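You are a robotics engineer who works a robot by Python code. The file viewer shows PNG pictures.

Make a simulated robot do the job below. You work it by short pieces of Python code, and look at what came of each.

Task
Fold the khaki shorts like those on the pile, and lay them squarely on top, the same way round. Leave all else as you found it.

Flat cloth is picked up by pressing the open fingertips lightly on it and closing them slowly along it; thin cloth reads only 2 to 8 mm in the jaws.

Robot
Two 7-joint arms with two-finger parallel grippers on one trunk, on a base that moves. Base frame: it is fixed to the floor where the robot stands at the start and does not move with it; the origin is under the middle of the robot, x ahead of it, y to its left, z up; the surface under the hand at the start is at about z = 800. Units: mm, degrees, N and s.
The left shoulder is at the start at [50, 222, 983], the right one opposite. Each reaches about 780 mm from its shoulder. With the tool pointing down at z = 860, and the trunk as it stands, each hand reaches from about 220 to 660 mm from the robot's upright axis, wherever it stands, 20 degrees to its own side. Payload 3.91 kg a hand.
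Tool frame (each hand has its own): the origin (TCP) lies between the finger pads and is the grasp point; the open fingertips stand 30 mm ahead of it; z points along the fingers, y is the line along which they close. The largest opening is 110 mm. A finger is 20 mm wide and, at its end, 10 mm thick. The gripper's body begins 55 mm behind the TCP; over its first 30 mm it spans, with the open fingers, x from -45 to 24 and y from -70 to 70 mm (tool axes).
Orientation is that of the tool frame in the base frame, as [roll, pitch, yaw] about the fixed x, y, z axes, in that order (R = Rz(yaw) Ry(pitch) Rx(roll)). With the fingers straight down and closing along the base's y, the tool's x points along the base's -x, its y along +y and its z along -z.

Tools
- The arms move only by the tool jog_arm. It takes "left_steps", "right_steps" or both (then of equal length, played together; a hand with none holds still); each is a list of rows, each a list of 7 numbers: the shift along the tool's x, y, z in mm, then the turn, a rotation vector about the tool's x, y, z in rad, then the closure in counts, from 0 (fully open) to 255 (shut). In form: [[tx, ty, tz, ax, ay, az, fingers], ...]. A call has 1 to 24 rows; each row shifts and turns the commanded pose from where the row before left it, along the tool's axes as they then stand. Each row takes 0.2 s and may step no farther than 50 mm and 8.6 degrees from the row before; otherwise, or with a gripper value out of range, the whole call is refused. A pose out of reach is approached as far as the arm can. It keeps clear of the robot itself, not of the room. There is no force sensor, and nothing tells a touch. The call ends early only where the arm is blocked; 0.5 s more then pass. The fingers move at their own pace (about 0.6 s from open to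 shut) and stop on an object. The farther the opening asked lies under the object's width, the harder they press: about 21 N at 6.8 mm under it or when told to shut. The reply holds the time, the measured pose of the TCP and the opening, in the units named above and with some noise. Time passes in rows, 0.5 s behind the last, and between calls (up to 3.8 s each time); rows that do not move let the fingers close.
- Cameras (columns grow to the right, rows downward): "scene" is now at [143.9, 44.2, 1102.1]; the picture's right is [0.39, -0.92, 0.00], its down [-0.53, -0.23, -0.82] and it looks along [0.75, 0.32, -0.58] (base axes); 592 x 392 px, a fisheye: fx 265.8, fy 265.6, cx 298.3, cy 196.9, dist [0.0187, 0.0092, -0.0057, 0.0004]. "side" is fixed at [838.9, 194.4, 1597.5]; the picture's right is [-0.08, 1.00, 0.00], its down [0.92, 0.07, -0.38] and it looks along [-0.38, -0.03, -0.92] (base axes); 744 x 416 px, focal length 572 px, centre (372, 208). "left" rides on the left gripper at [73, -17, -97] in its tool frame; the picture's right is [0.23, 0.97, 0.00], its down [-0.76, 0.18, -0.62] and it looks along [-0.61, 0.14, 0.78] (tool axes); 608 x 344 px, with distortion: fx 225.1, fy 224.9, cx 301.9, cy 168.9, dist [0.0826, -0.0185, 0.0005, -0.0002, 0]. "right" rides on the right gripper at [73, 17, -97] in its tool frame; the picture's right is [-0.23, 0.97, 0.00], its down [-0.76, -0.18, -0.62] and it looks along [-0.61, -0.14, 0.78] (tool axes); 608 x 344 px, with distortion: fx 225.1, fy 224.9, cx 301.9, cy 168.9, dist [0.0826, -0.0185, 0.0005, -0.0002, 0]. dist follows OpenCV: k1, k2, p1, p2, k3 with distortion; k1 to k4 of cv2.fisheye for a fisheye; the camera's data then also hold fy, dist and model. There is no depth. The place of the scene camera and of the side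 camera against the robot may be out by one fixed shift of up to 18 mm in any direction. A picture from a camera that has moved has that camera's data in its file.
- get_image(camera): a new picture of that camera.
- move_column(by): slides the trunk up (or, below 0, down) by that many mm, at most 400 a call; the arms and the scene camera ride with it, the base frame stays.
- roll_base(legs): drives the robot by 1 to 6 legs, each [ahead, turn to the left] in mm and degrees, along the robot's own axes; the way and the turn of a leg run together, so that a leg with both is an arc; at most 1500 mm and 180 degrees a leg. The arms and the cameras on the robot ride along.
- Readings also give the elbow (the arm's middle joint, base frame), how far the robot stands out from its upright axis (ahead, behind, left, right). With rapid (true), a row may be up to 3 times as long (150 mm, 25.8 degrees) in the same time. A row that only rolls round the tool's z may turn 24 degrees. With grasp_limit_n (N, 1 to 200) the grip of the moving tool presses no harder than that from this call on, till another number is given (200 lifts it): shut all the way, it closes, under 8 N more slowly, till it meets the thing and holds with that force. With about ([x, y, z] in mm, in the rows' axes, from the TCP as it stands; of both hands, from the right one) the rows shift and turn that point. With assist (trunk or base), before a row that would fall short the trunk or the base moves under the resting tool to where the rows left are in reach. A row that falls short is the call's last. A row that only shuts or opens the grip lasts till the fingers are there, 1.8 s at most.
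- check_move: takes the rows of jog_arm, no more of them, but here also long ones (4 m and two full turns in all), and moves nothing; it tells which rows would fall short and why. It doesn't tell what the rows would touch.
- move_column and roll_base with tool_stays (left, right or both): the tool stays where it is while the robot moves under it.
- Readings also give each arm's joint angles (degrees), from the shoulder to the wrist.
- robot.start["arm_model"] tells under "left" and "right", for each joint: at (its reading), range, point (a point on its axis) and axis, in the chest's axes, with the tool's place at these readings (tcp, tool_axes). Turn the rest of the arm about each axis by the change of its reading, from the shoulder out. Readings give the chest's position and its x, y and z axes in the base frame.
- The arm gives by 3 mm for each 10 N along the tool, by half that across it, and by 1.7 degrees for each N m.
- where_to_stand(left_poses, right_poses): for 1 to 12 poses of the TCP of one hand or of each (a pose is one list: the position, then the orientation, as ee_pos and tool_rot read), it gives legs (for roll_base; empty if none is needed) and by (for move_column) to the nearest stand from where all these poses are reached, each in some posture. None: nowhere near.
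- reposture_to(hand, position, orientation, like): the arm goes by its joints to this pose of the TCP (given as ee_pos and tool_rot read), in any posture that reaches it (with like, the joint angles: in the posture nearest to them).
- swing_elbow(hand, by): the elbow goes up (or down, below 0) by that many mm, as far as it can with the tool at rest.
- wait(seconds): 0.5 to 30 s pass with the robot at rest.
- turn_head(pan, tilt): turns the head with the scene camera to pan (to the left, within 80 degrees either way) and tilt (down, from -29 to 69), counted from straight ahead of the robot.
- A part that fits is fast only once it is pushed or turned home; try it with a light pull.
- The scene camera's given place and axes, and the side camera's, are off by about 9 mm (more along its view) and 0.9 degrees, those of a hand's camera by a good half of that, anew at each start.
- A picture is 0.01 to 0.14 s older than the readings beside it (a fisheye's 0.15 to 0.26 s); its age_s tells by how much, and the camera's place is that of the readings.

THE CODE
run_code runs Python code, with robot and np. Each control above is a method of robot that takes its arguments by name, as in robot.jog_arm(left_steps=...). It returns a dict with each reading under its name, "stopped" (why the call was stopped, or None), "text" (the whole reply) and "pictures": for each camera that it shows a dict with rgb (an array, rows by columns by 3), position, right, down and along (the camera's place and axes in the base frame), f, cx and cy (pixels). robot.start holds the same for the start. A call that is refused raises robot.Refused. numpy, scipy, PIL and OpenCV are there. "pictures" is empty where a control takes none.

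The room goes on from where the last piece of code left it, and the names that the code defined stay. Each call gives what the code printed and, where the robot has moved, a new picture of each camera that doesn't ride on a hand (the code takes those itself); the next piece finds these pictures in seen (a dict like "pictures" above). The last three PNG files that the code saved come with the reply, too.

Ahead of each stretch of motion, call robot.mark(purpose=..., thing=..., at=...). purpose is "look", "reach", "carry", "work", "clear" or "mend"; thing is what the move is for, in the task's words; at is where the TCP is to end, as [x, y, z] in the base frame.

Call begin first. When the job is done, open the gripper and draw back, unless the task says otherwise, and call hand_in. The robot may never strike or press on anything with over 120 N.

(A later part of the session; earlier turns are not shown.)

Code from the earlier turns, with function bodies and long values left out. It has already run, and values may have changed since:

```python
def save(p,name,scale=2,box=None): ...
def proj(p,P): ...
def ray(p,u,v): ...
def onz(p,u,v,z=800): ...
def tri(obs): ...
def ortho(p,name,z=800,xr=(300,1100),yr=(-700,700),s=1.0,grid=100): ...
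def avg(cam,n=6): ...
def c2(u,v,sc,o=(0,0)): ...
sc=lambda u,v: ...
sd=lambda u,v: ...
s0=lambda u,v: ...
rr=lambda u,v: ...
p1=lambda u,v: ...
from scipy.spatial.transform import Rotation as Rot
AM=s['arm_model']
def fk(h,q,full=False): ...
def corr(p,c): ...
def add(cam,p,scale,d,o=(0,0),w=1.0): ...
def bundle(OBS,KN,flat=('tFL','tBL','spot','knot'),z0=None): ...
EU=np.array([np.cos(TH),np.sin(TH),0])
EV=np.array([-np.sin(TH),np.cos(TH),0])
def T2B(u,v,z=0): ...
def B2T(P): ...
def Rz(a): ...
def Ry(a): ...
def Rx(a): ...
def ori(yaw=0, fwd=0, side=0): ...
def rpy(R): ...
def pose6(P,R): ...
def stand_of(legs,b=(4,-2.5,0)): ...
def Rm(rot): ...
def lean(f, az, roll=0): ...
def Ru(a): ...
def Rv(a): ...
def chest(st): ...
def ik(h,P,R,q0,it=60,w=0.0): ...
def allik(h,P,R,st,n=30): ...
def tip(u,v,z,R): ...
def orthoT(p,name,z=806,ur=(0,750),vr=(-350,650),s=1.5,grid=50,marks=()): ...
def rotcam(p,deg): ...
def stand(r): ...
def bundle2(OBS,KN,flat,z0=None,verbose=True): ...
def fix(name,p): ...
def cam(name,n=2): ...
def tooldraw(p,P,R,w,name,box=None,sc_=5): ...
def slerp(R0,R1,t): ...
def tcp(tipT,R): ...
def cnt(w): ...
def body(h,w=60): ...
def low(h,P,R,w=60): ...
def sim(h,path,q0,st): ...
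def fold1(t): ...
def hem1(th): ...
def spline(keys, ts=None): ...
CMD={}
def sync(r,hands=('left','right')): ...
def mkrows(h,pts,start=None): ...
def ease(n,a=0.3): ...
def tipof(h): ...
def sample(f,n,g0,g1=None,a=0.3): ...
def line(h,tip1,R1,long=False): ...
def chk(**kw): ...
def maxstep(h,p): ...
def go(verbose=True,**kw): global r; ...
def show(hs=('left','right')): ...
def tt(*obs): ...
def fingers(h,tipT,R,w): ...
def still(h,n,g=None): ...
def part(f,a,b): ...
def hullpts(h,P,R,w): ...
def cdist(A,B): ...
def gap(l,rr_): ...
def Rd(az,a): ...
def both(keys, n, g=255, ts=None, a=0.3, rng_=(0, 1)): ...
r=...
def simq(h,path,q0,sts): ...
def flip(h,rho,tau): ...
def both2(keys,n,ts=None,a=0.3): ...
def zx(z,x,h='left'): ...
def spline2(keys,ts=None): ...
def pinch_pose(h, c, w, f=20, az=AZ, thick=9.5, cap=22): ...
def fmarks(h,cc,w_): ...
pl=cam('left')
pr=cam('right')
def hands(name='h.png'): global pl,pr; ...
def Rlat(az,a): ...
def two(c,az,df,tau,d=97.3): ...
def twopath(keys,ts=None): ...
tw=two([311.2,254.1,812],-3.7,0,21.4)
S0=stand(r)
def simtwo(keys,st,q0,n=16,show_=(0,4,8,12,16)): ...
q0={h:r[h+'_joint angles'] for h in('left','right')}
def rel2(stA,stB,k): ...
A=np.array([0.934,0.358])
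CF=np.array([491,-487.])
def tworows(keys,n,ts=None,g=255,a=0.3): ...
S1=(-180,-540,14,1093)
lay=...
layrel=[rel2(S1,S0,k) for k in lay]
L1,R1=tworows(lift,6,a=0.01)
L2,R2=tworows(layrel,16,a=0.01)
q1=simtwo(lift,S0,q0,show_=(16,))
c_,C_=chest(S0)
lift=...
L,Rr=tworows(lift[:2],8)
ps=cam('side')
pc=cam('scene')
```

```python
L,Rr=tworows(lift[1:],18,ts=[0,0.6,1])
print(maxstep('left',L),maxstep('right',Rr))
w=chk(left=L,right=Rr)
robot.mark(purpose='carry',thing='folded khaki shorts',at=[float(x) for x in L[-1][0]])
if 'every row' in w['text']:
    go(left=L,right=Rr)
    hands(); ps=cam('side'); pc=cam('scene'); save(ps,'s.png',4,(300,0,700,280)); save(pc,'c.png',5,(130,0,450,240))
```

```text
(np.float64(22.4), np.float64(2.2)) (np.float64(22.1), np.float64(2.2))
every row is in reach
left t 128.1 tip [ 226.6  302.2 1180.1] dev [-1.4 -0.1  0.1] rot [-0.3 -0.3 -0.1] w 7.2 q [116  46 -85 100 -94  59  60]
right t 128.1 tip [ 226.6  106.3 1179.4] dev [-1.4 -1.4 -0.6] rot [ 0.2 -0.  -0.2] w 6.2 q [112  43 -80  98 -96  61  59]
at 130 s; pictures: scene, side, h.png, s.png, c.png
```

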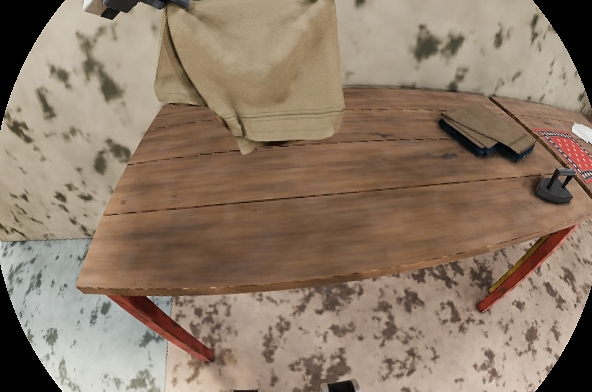

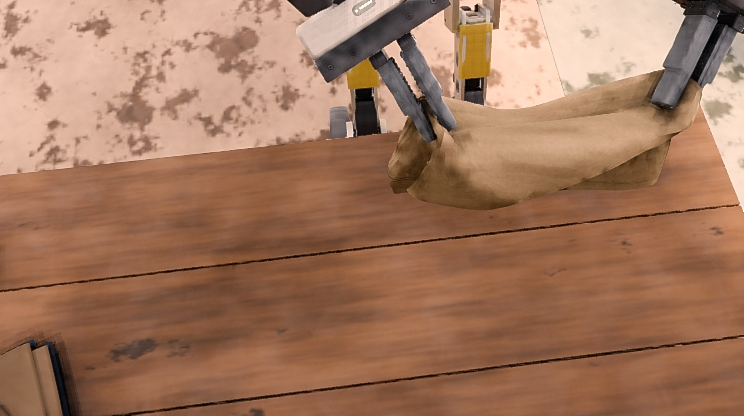

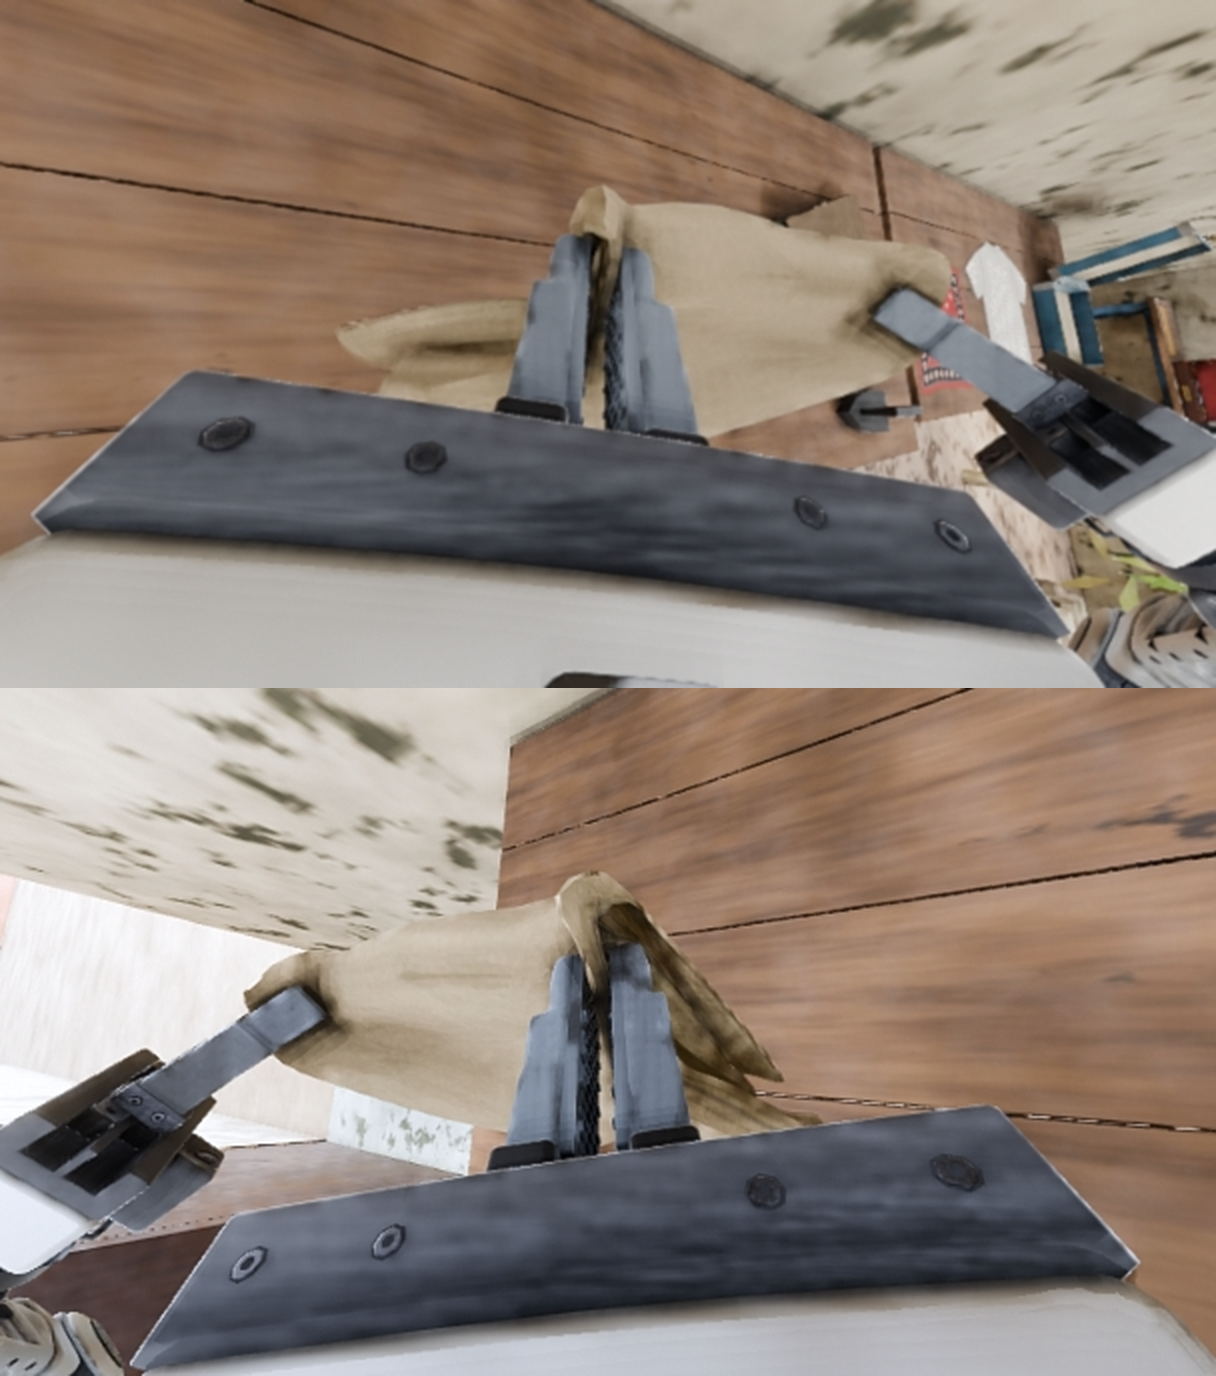

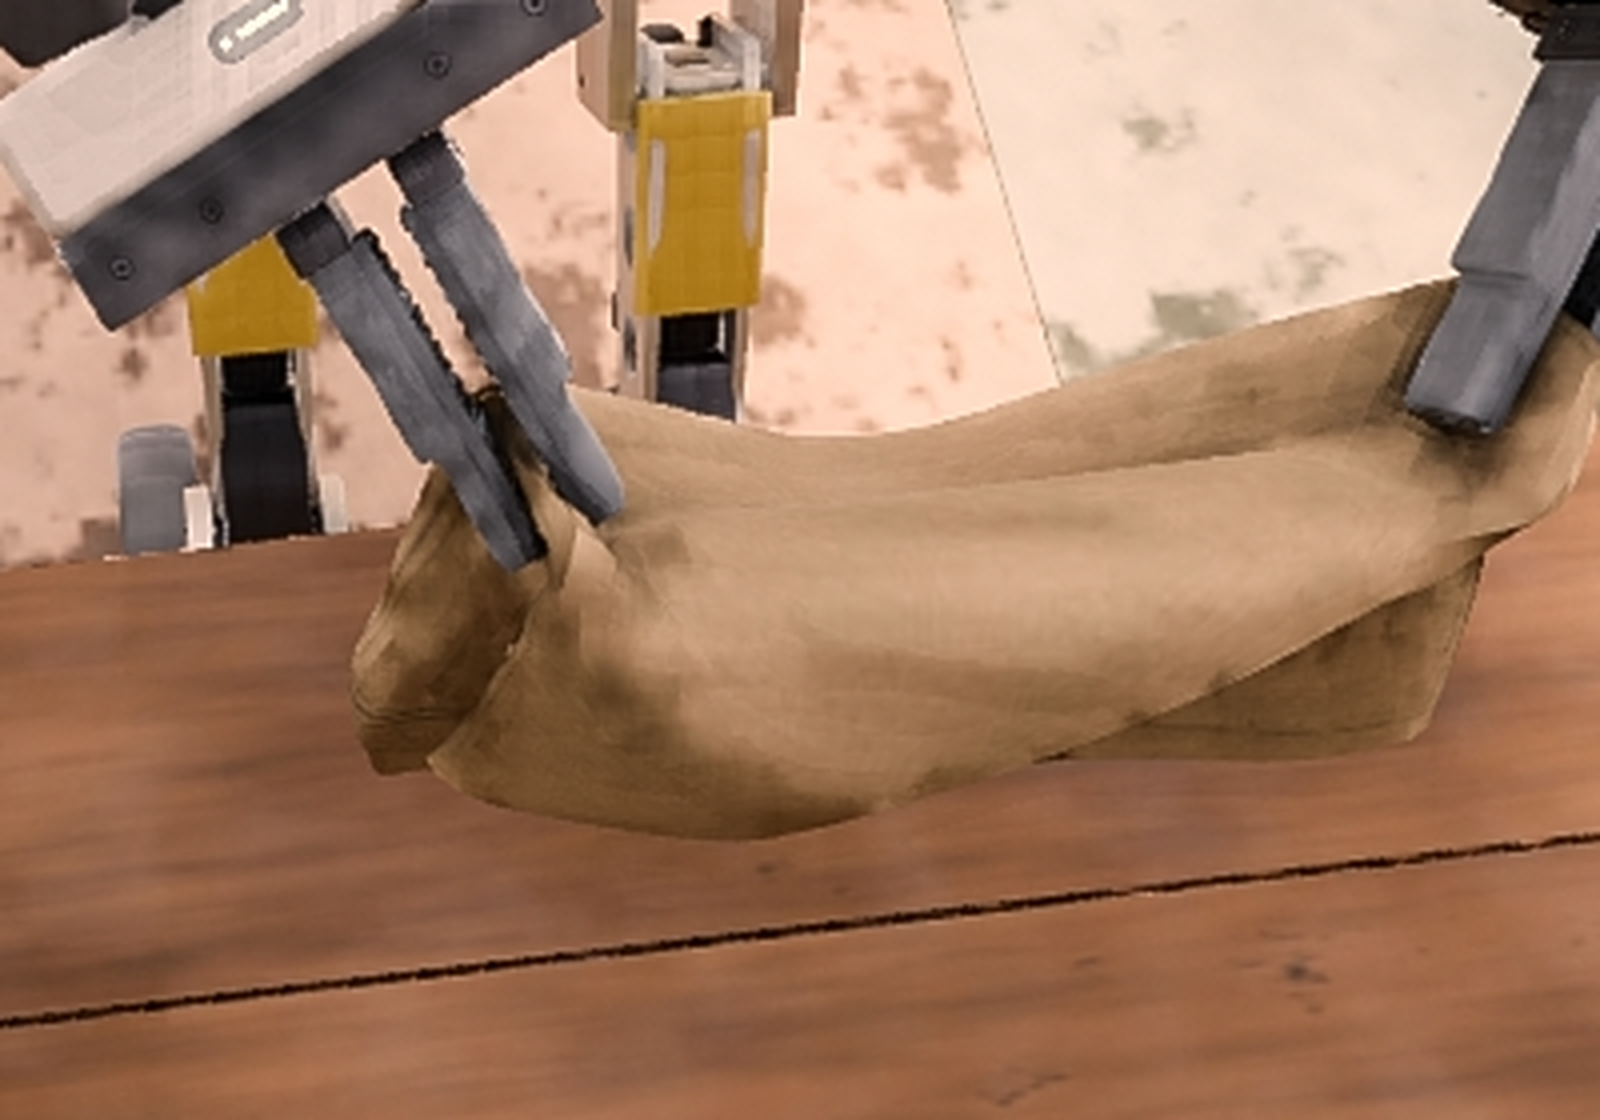

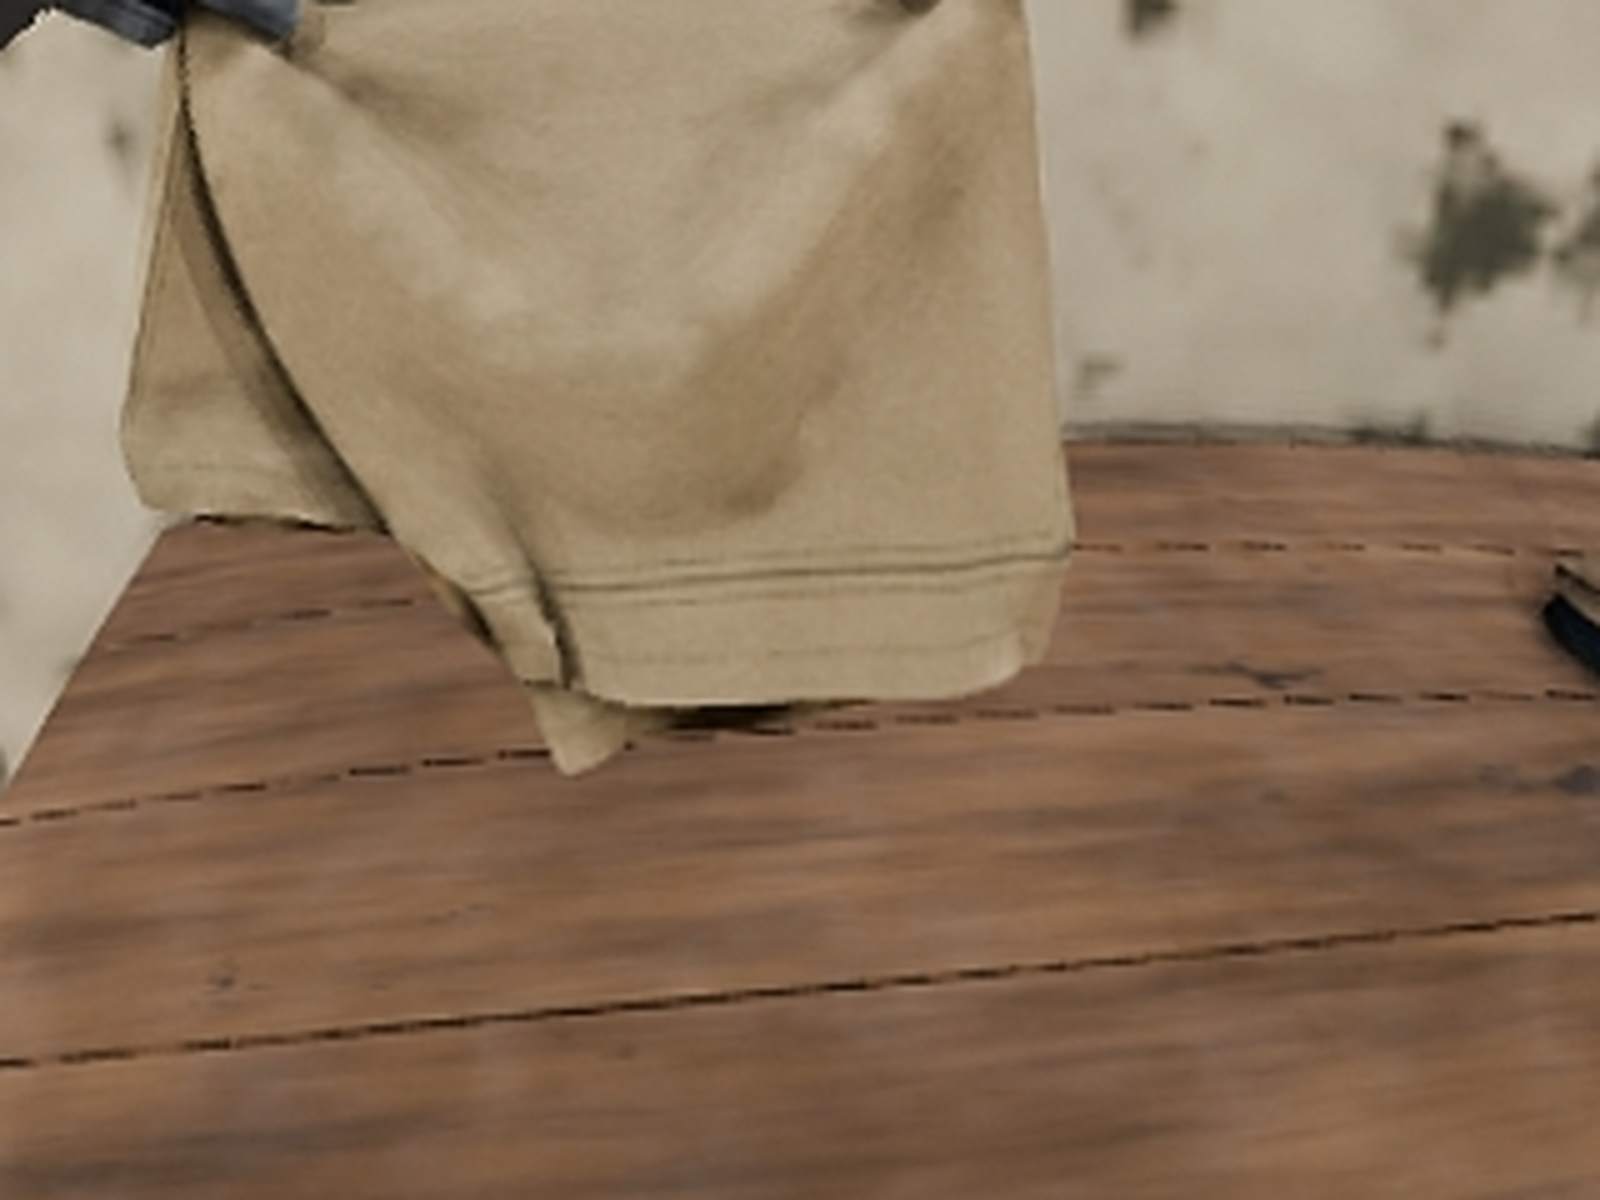

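```python
H_L,H_R,H_S,H_C=pl,pr,ps,pc
print('inner hem',tt((ps,407.5*2,191.2*2,2),(pr,782,392,2)))
print('waist R',tt((ps,394.5*2,193*2,2),(pr,822,434,2),(pc,336*2,133.6*2,2)), tt((ps,394.5*2,193*2,2),(pc,336*2,133.6*2,2)))
print('outer hem',tt((ps,655*2,184.5*2,2),(pl,336,332,2)), tt((ps,655*2,184.5*2,2),(pc,160*2,102*2,2)))
p4=avg('side',6); save(p4,'s.png',8,(370,60,560,220))
p5=avg('right',6); save(p5,'r.png',7,(230,70,440,240))
p6=avg('left',6); save(p6,'l.png',7,(150,70,360,240))
```

```text
inner hem (array([ 201.7,   89. , 1019.6]), array([0.4, 0.4]))
waist R (array([176.1,  78. , 958. ]), array([1.7, 1.3, 2.5])) (array([175.3,  77.8, 958. ]), array([2., 2.]))
outer hem (array([ 229.4,  359.5, 1023.9]), array([0.1, 0.1])) (array([ 227. ,  366.4, 1023.5]), array([5.9, 5.9]))
at 130 s; pictures: s.png, r.png, l.png
```

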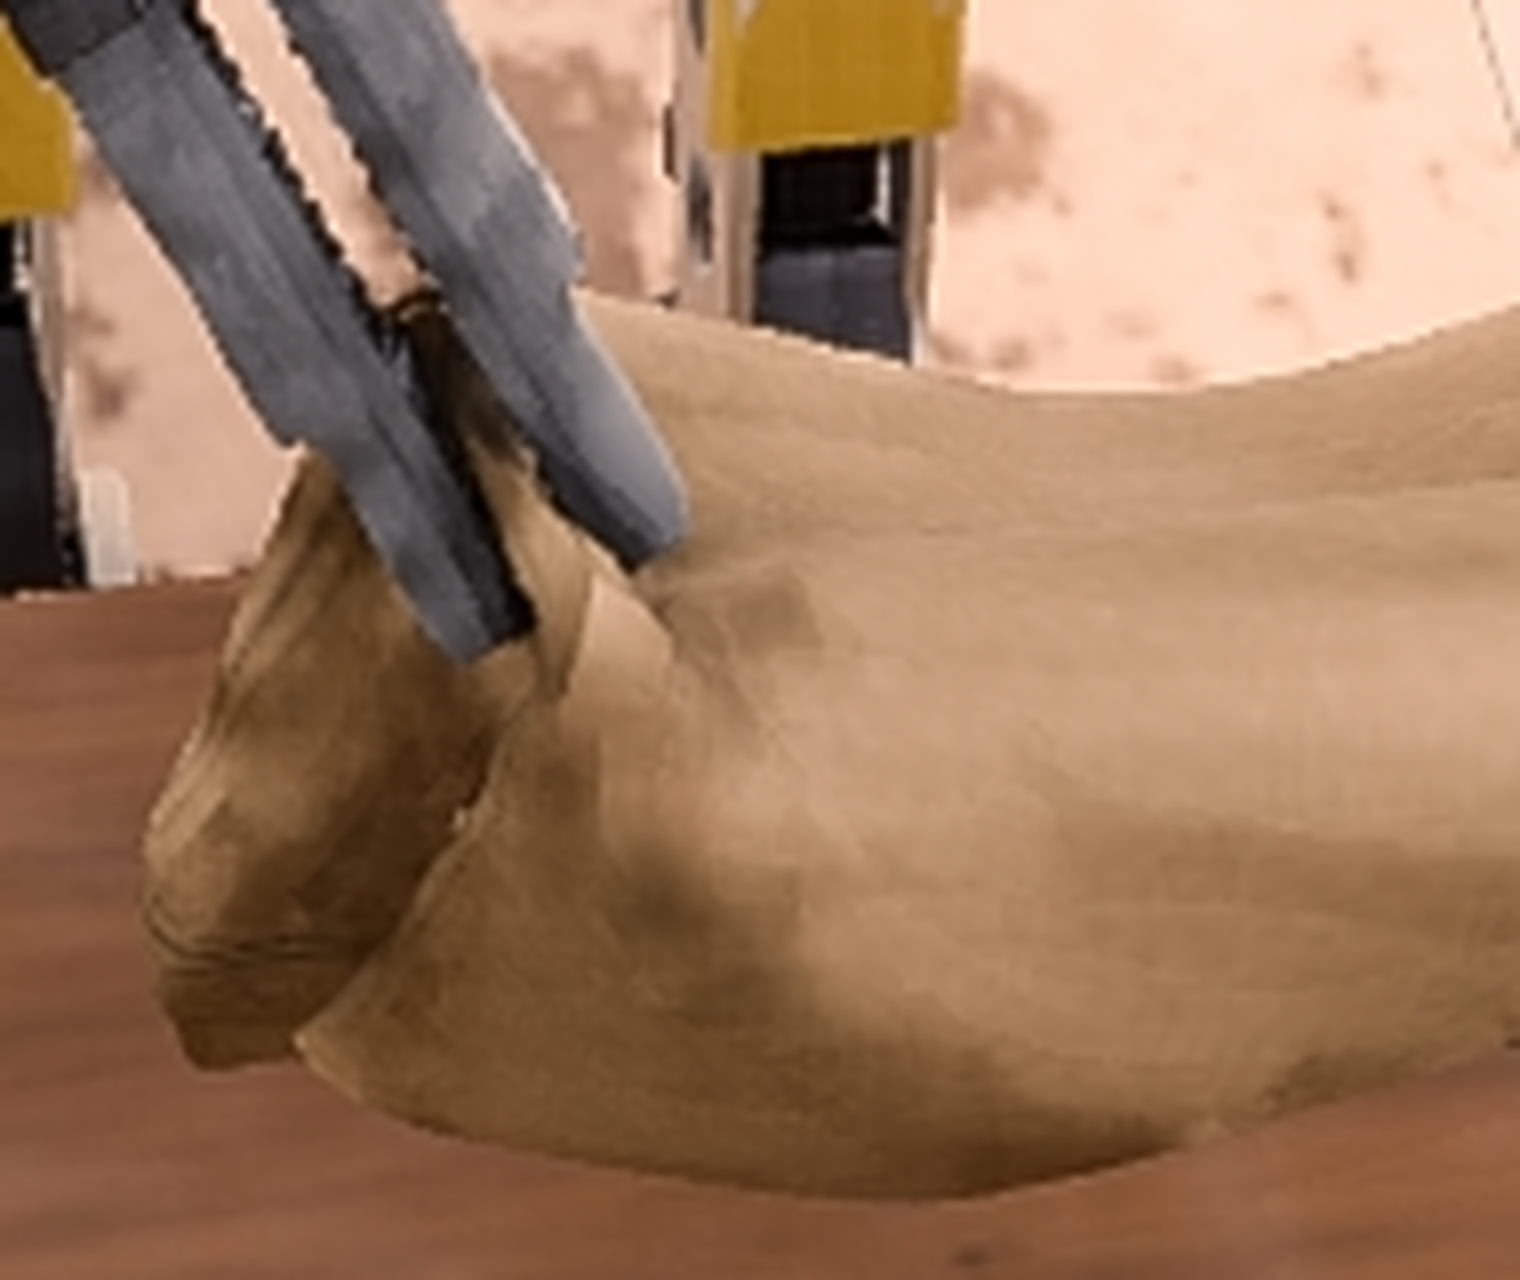

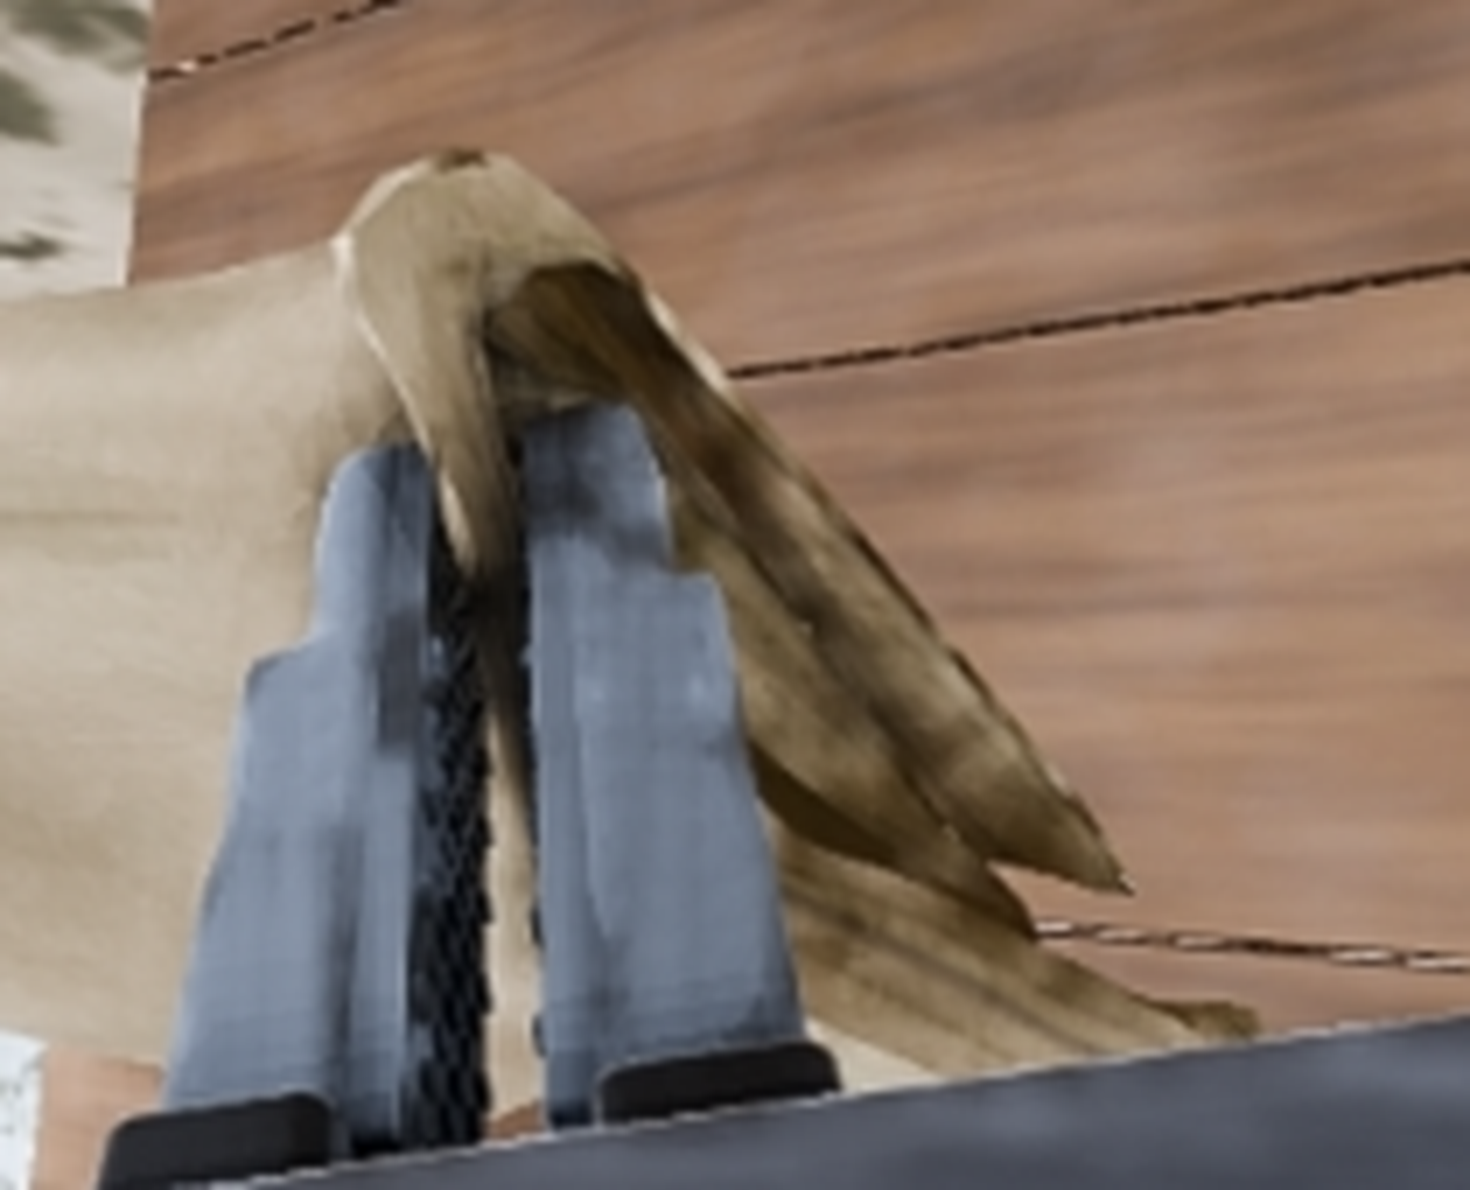

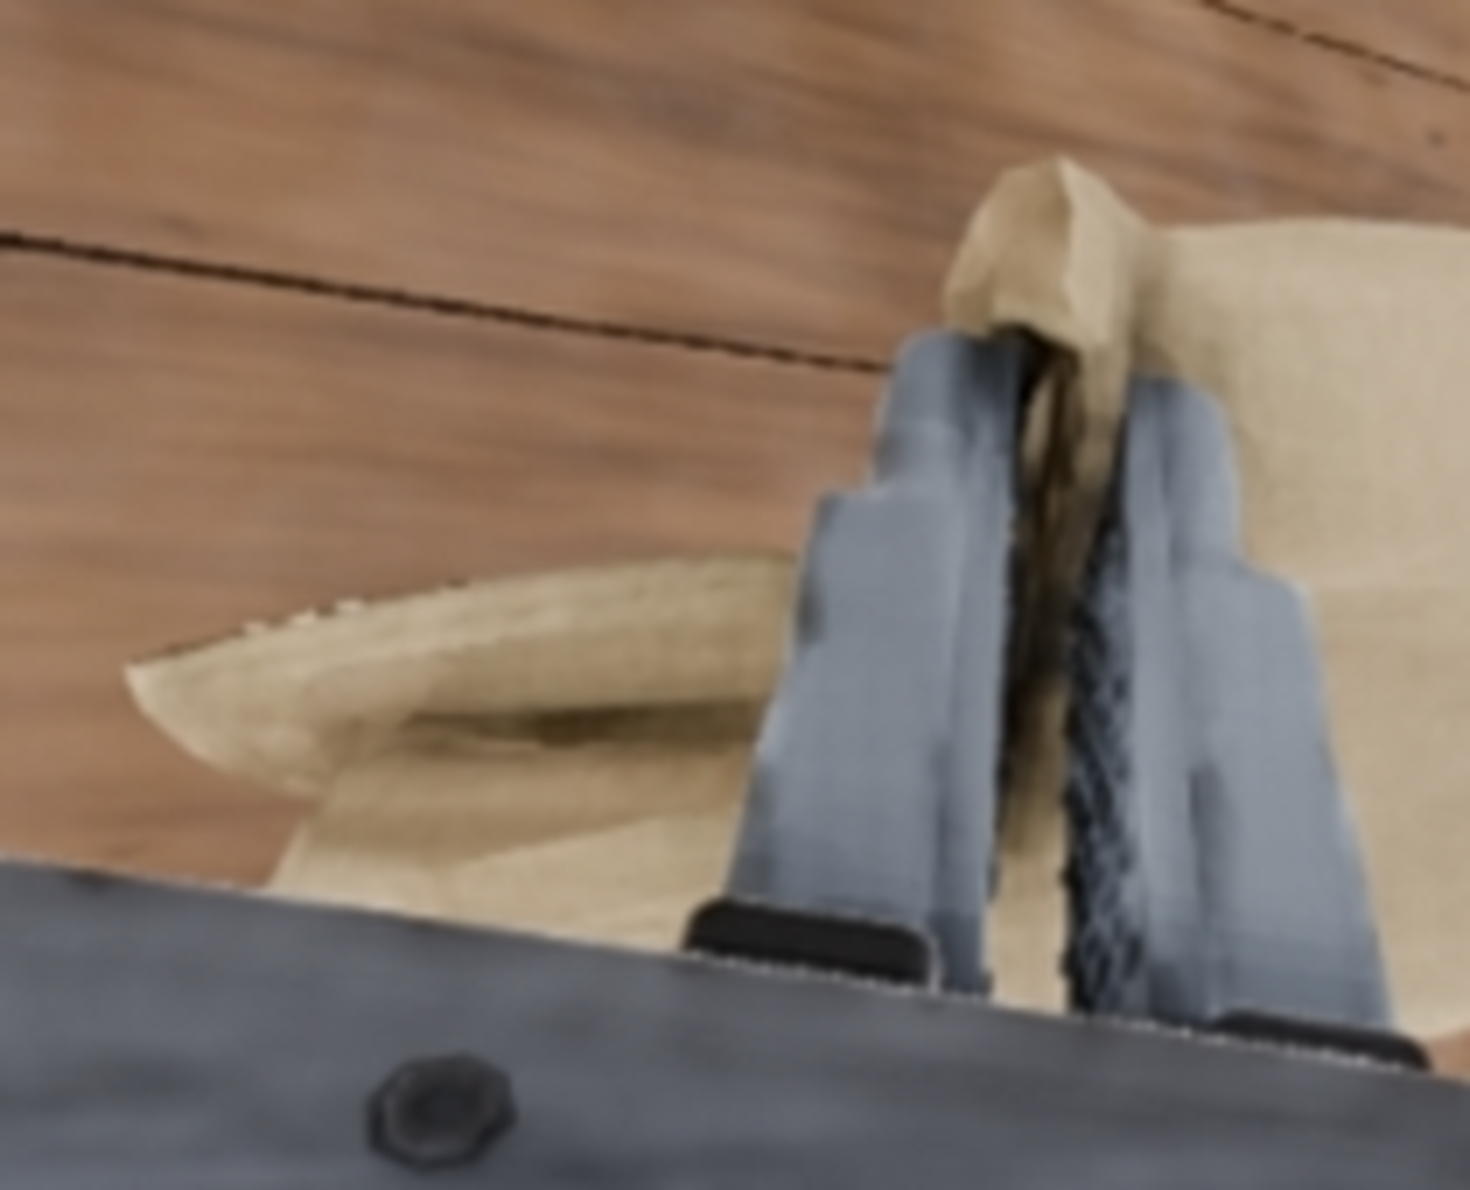

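```python
def onu(p,px,py,u):
    a=B2T(onz(p,px,py,800)); c=B2T(np.array(p['position'])); t=(u-c[0])/(a[0]-c[0]); return c+(a-c)*t
for u in(170,200,230): print(np.round(onu(pc,244,155,u)))
save(pc,'c.png',10,(430,90,592,220)); save(pl,'l.png',10,(400,180,480,230))
print(np.round(proj(pc,np.array([T2B(111,-601,920),T2B(466,-354,843),T2B(558,-604,843),T2B(247,-522,843),T2B(317,-705,843)])),1))
```

```text
[170. 232. 932.]
[200. 235. 910.]
[230. 239. 888.]
[[569.8 160.6]
 [438.7 112. ]
 [476.7 103. ]
 [515.2 151.8]
 [533.1 139.2]]
at 130 s; pictures: c.png, l.png
```

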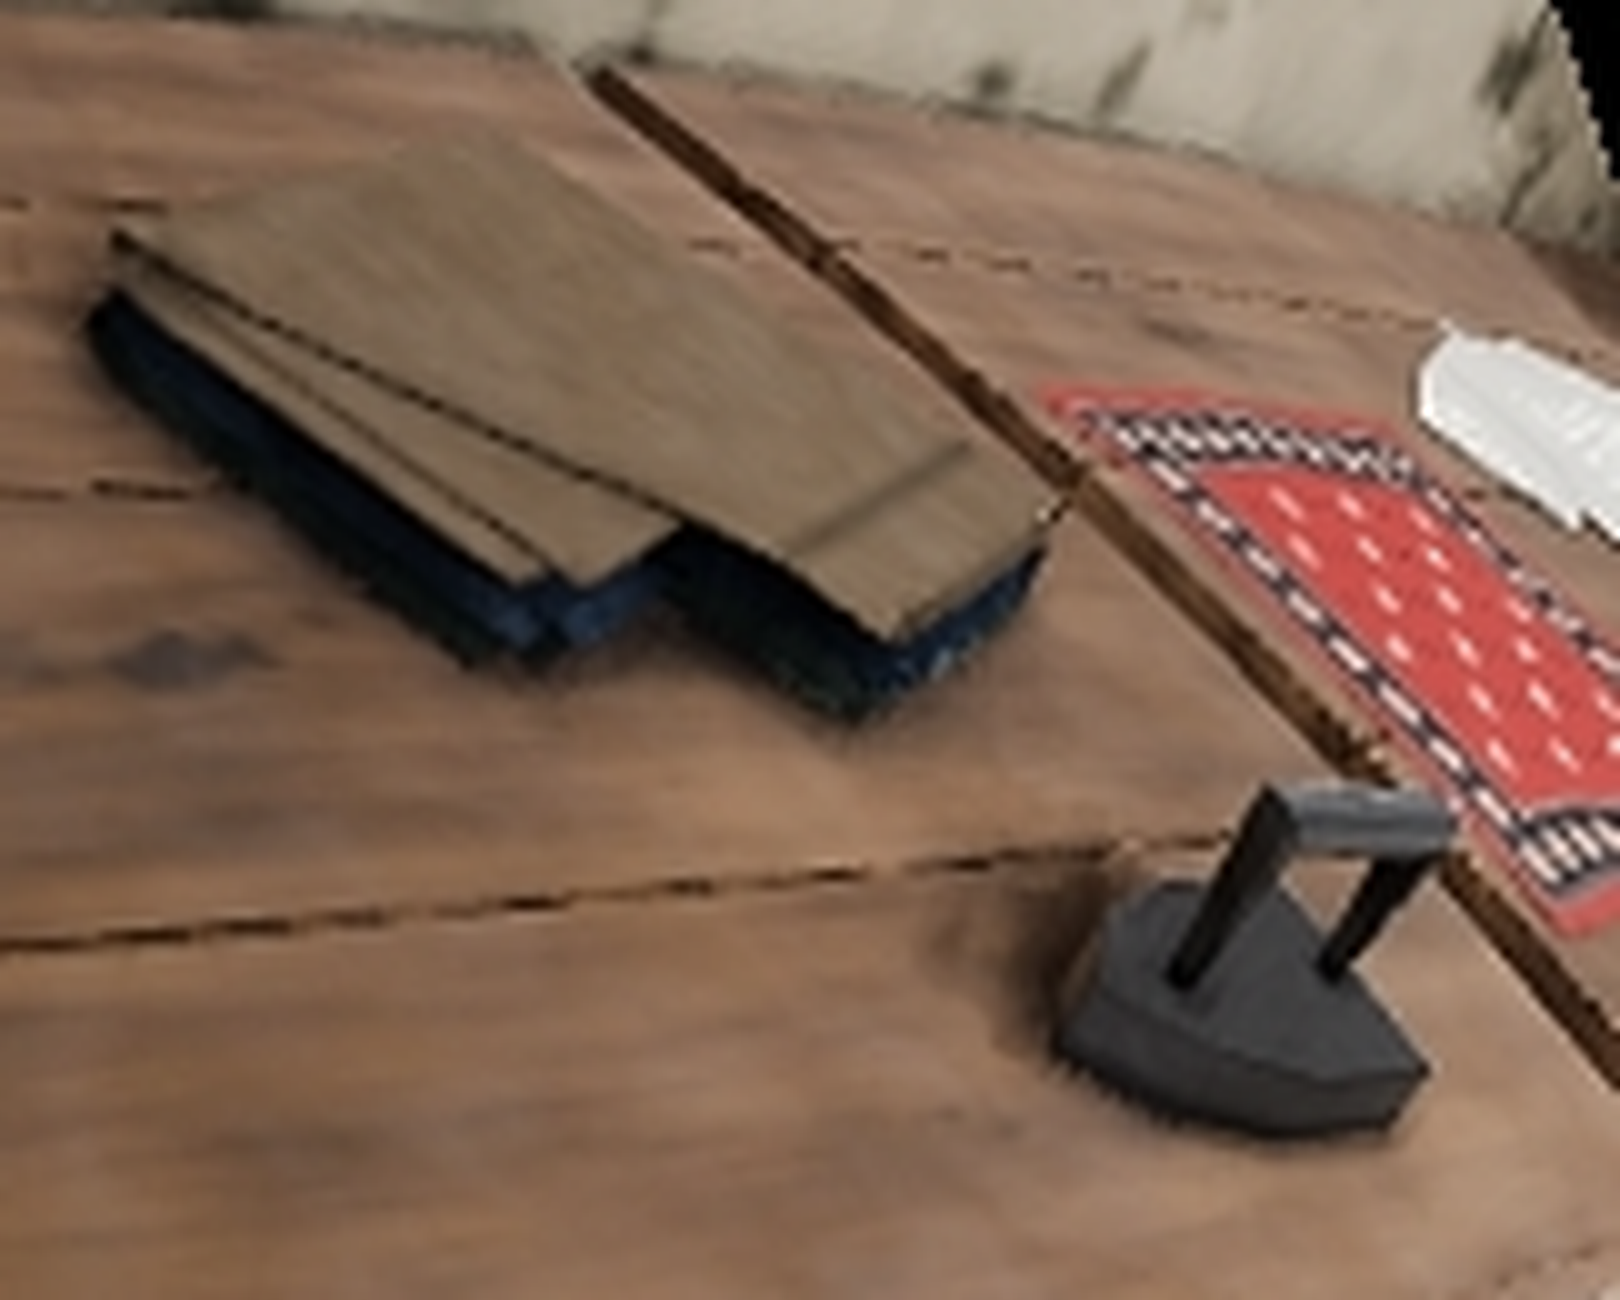

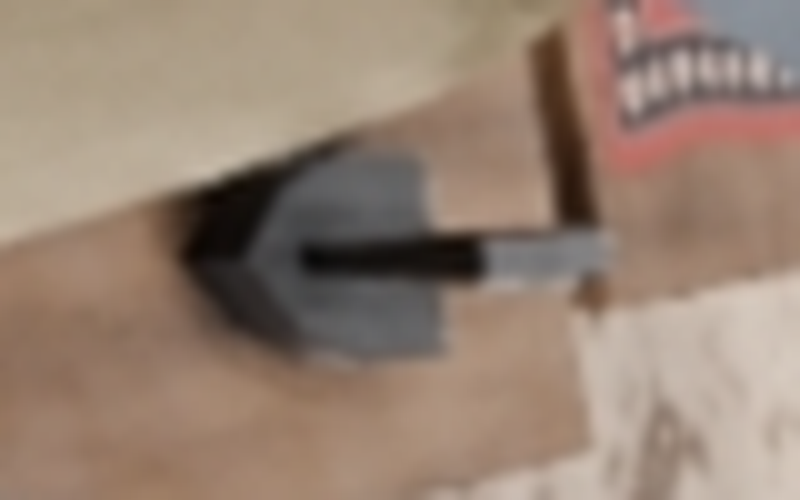

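```python
print(tt((pc,2*558.3,2*169.3,2),(pl,2*448.5,2*205.5,2)))
print(tt((pc,2*575,2*170.5,2),(pl,2*460.5,2*205,2)))
print(tt((pc,2*535.7,2*193.7,2),(pl,2*418.3,2*205.7,2)))
for n,(x,y) in dict(FL=(441.5,113.3),FR=(476,102),WL=(519,154),WR=(537,139)).items(): print(n,np.round(B2T(onz(pc,x-.5,y-.5,845))))
```

```text
(array([ 111.3, -553.9,  888.2]), array([4.2, 4.2]))
(array([ 104.5, -659.4,  884.4]), array([4.6, 4.6]))
(array([ 113.6, -519.9,  796.9]), array([4.4, 4.4]))
FL [ 458. -357.  845.]
FR [ 567. -604.  845.]
WL [ 236. -527.  845.]
WR [ 320. -729.  845.]
at 130 s; pictures: none, as the robot has not moved
```

```python
S0=stand(r); print(S0)
S1=(-190,-512,14)
TP=np.array(S1[:2])-180*np.array([np.cos(np.radians(14)),np.sin(np.radians(14))])
d=TP-np.array(S0[:2]); hd=np.degrees(np.arctan2(d[1],d[0])); print(TP,hd,np.linalg.norm(d))
robot.mark(purpose='carry',thing='folded khaki shorts',at=[float(x) for x in T2B(330,-280,1195)])
r=robot.roll_base(legs=[[0,float(hd-S0[2])]]); print(r['stopped'])
r=robot.wait(seconds=0.5); sync(r); print(stand(r)); show()
pc=cam('scene'); save(pc,'c.png',2.5); hands()
```

```text
(np.float64(-335.7081394916299), np.float64(204.2077366184125), -0.9000000000000004, np.float64(1093.9))
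[-364.7 -555.5] -92.18179908988434 760.3048528567
None
(np.float64(-334.1419514609831), np.float64(203.37884877759282), -91.7, np.float64(1092.5))
left t 134.8 tip [-240.3 -359.6 1181.2] dev [0. 0. 0.] rot [0. 0. 0.] w 7.1 q [116  46 -85 100 -94  59  60]
right t 134.8 tip [-434.5 -358.3 1178.2] dev [0. 0. 0.] rot [0. 0. 0.] w 6.1 q [112  43 -80  98 -96  61  59]
at 136 s; pictures: scene, side, c.png, h.png
```

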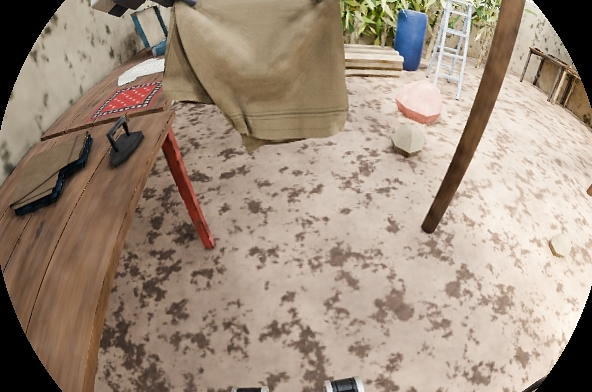

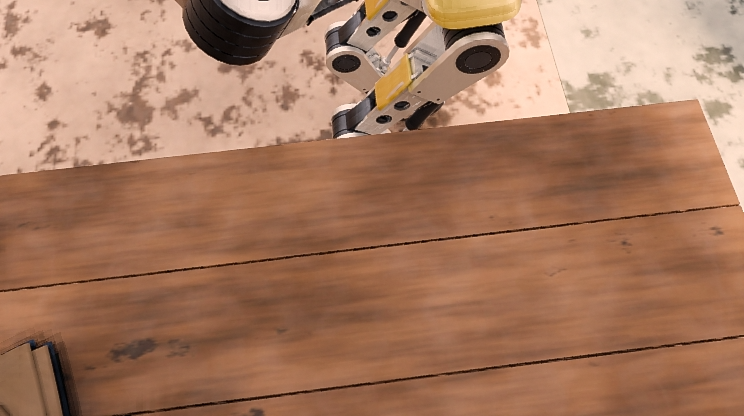

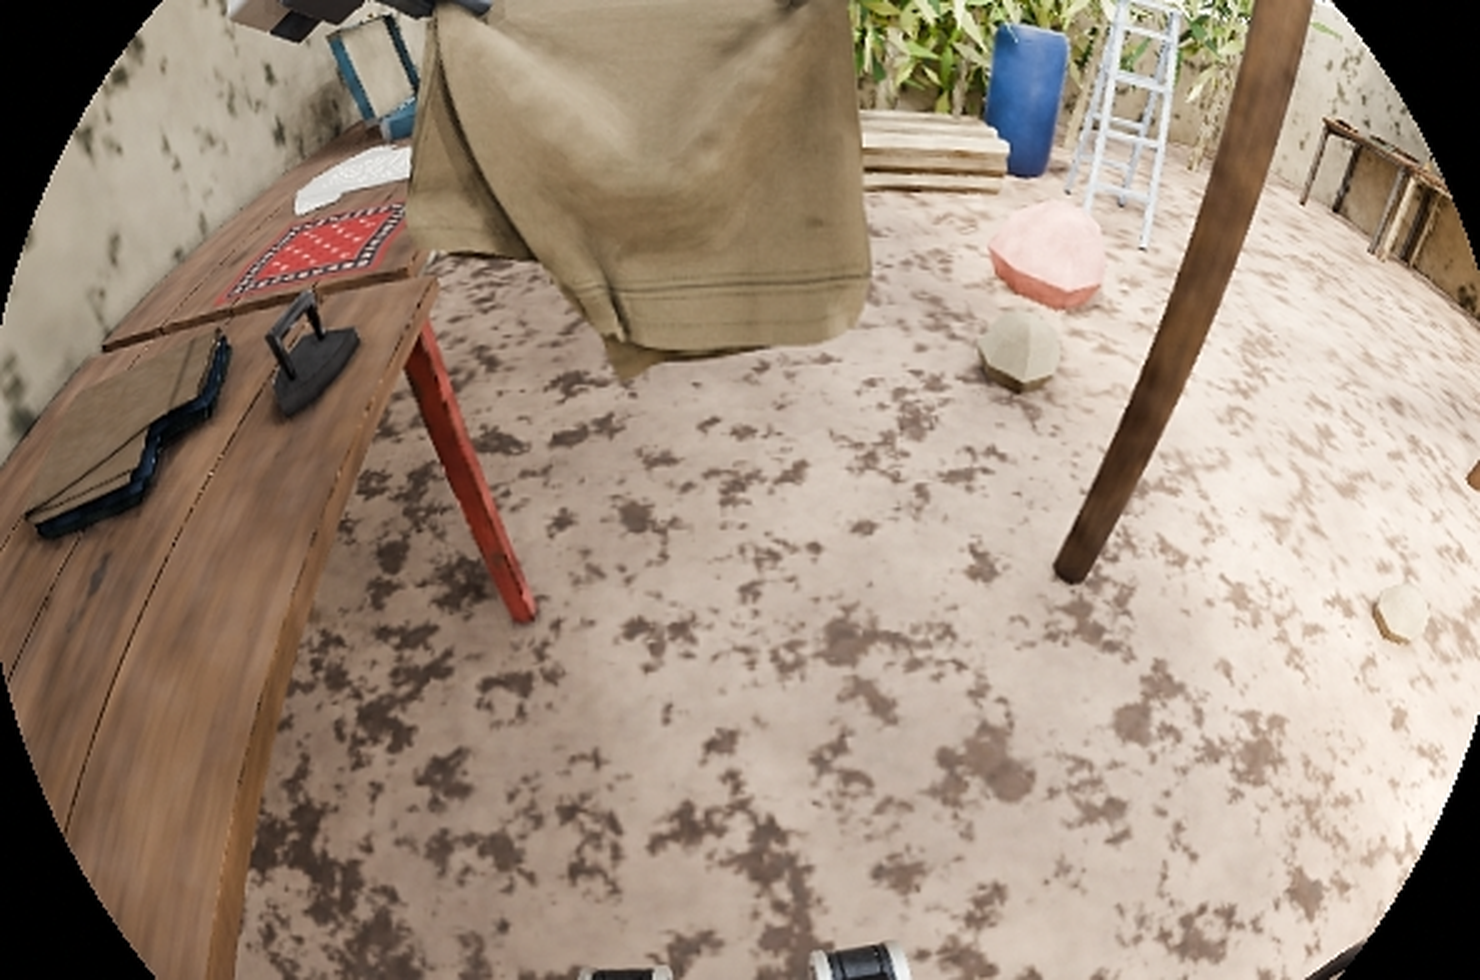

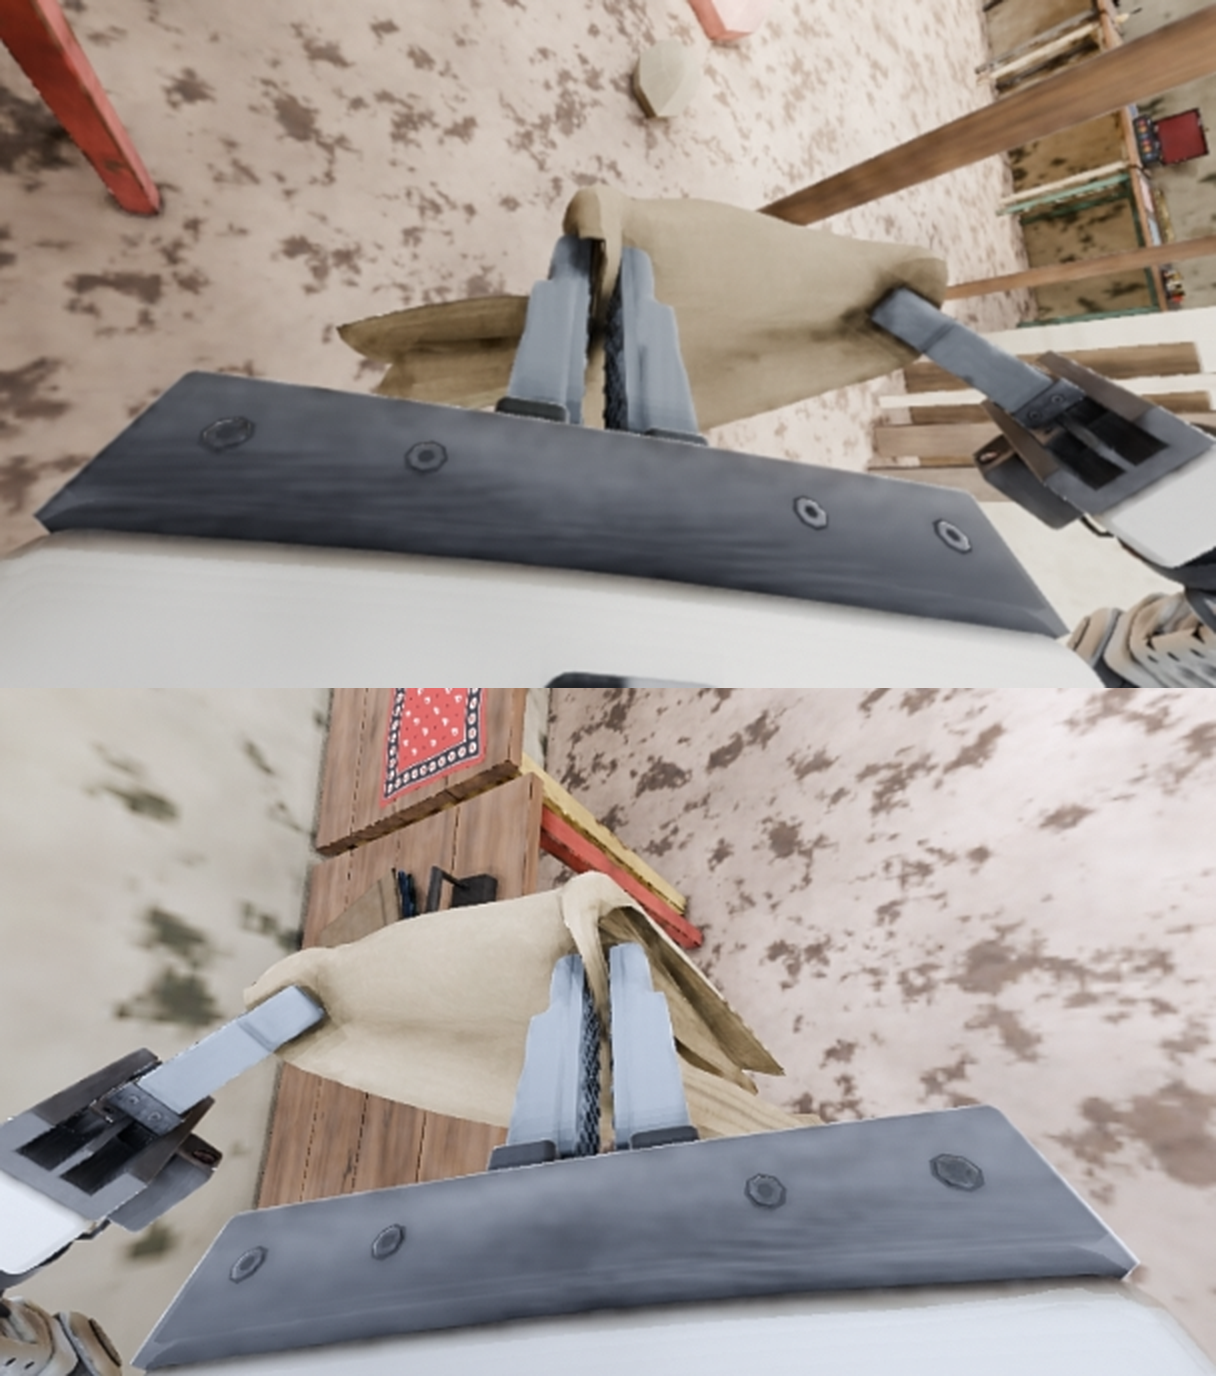

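```python
print('post',np.round(B2T(onz(pc,1070/2.5,578/2.5,0))),'leg',np.round(B2T(onz(pc,525/2.5,618/2.5,0))), np.round(B2T(onz(pl,145/2,210/2,0))),np.round(B2T(onz(pr,695/2,(942-688)/2,0))))
print(np.round(proj(pc,np.array([T2B(-1200,-730,z) for z in(0,400,800,1100)]))*2.5))
print(r['stands out'])
```

```text
post [-1233.  -699.     0.] leg [  31. -776.    0.] [  50. -772.    0.] [  52. -784.    0.]
[[1054.  570.]
 [1115.  446.]
 [1187.  268.]
 [1240.   98.]]
[573.0, 293.0, 487.0, 476.0]
at 136 s; pictures: none, as the robot has not moved
```

```python
robot.mark(purpose='carry',thing='folded khaki shorts',at=[float(x) for x in T2B(170,-420,1195)])
r=robot.roll_base(legs=[[760,0],[0,105.7]]); print(r['stopped'])
r=robot.wait(seconds=0.5); sync(r); print(stand(r)); show()
pc=cam('scene'); save(pc,'c.png',2.5); hands()
```

```text
None
(np.float64(-352.4758067777578), np.float64(-528.7639513298886), 12.5, np.float64(1093.6))
left t 144.6 tip [ 171.3 -302.5 1180.5] dev [0. 0. 0.] rot [0. 0. 0.] w 7.3 q [116  46 -84 100 -94  59  60]
right t 144.6 tip [ 216.4 -492.7 1177.4] dev [0. 0. 0.] rot [0. 0. 0.] w 5.6 q [112  43 -80  98 -96  61  60]
at 145 s; pictures: scene, side, c.png, h.png
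```

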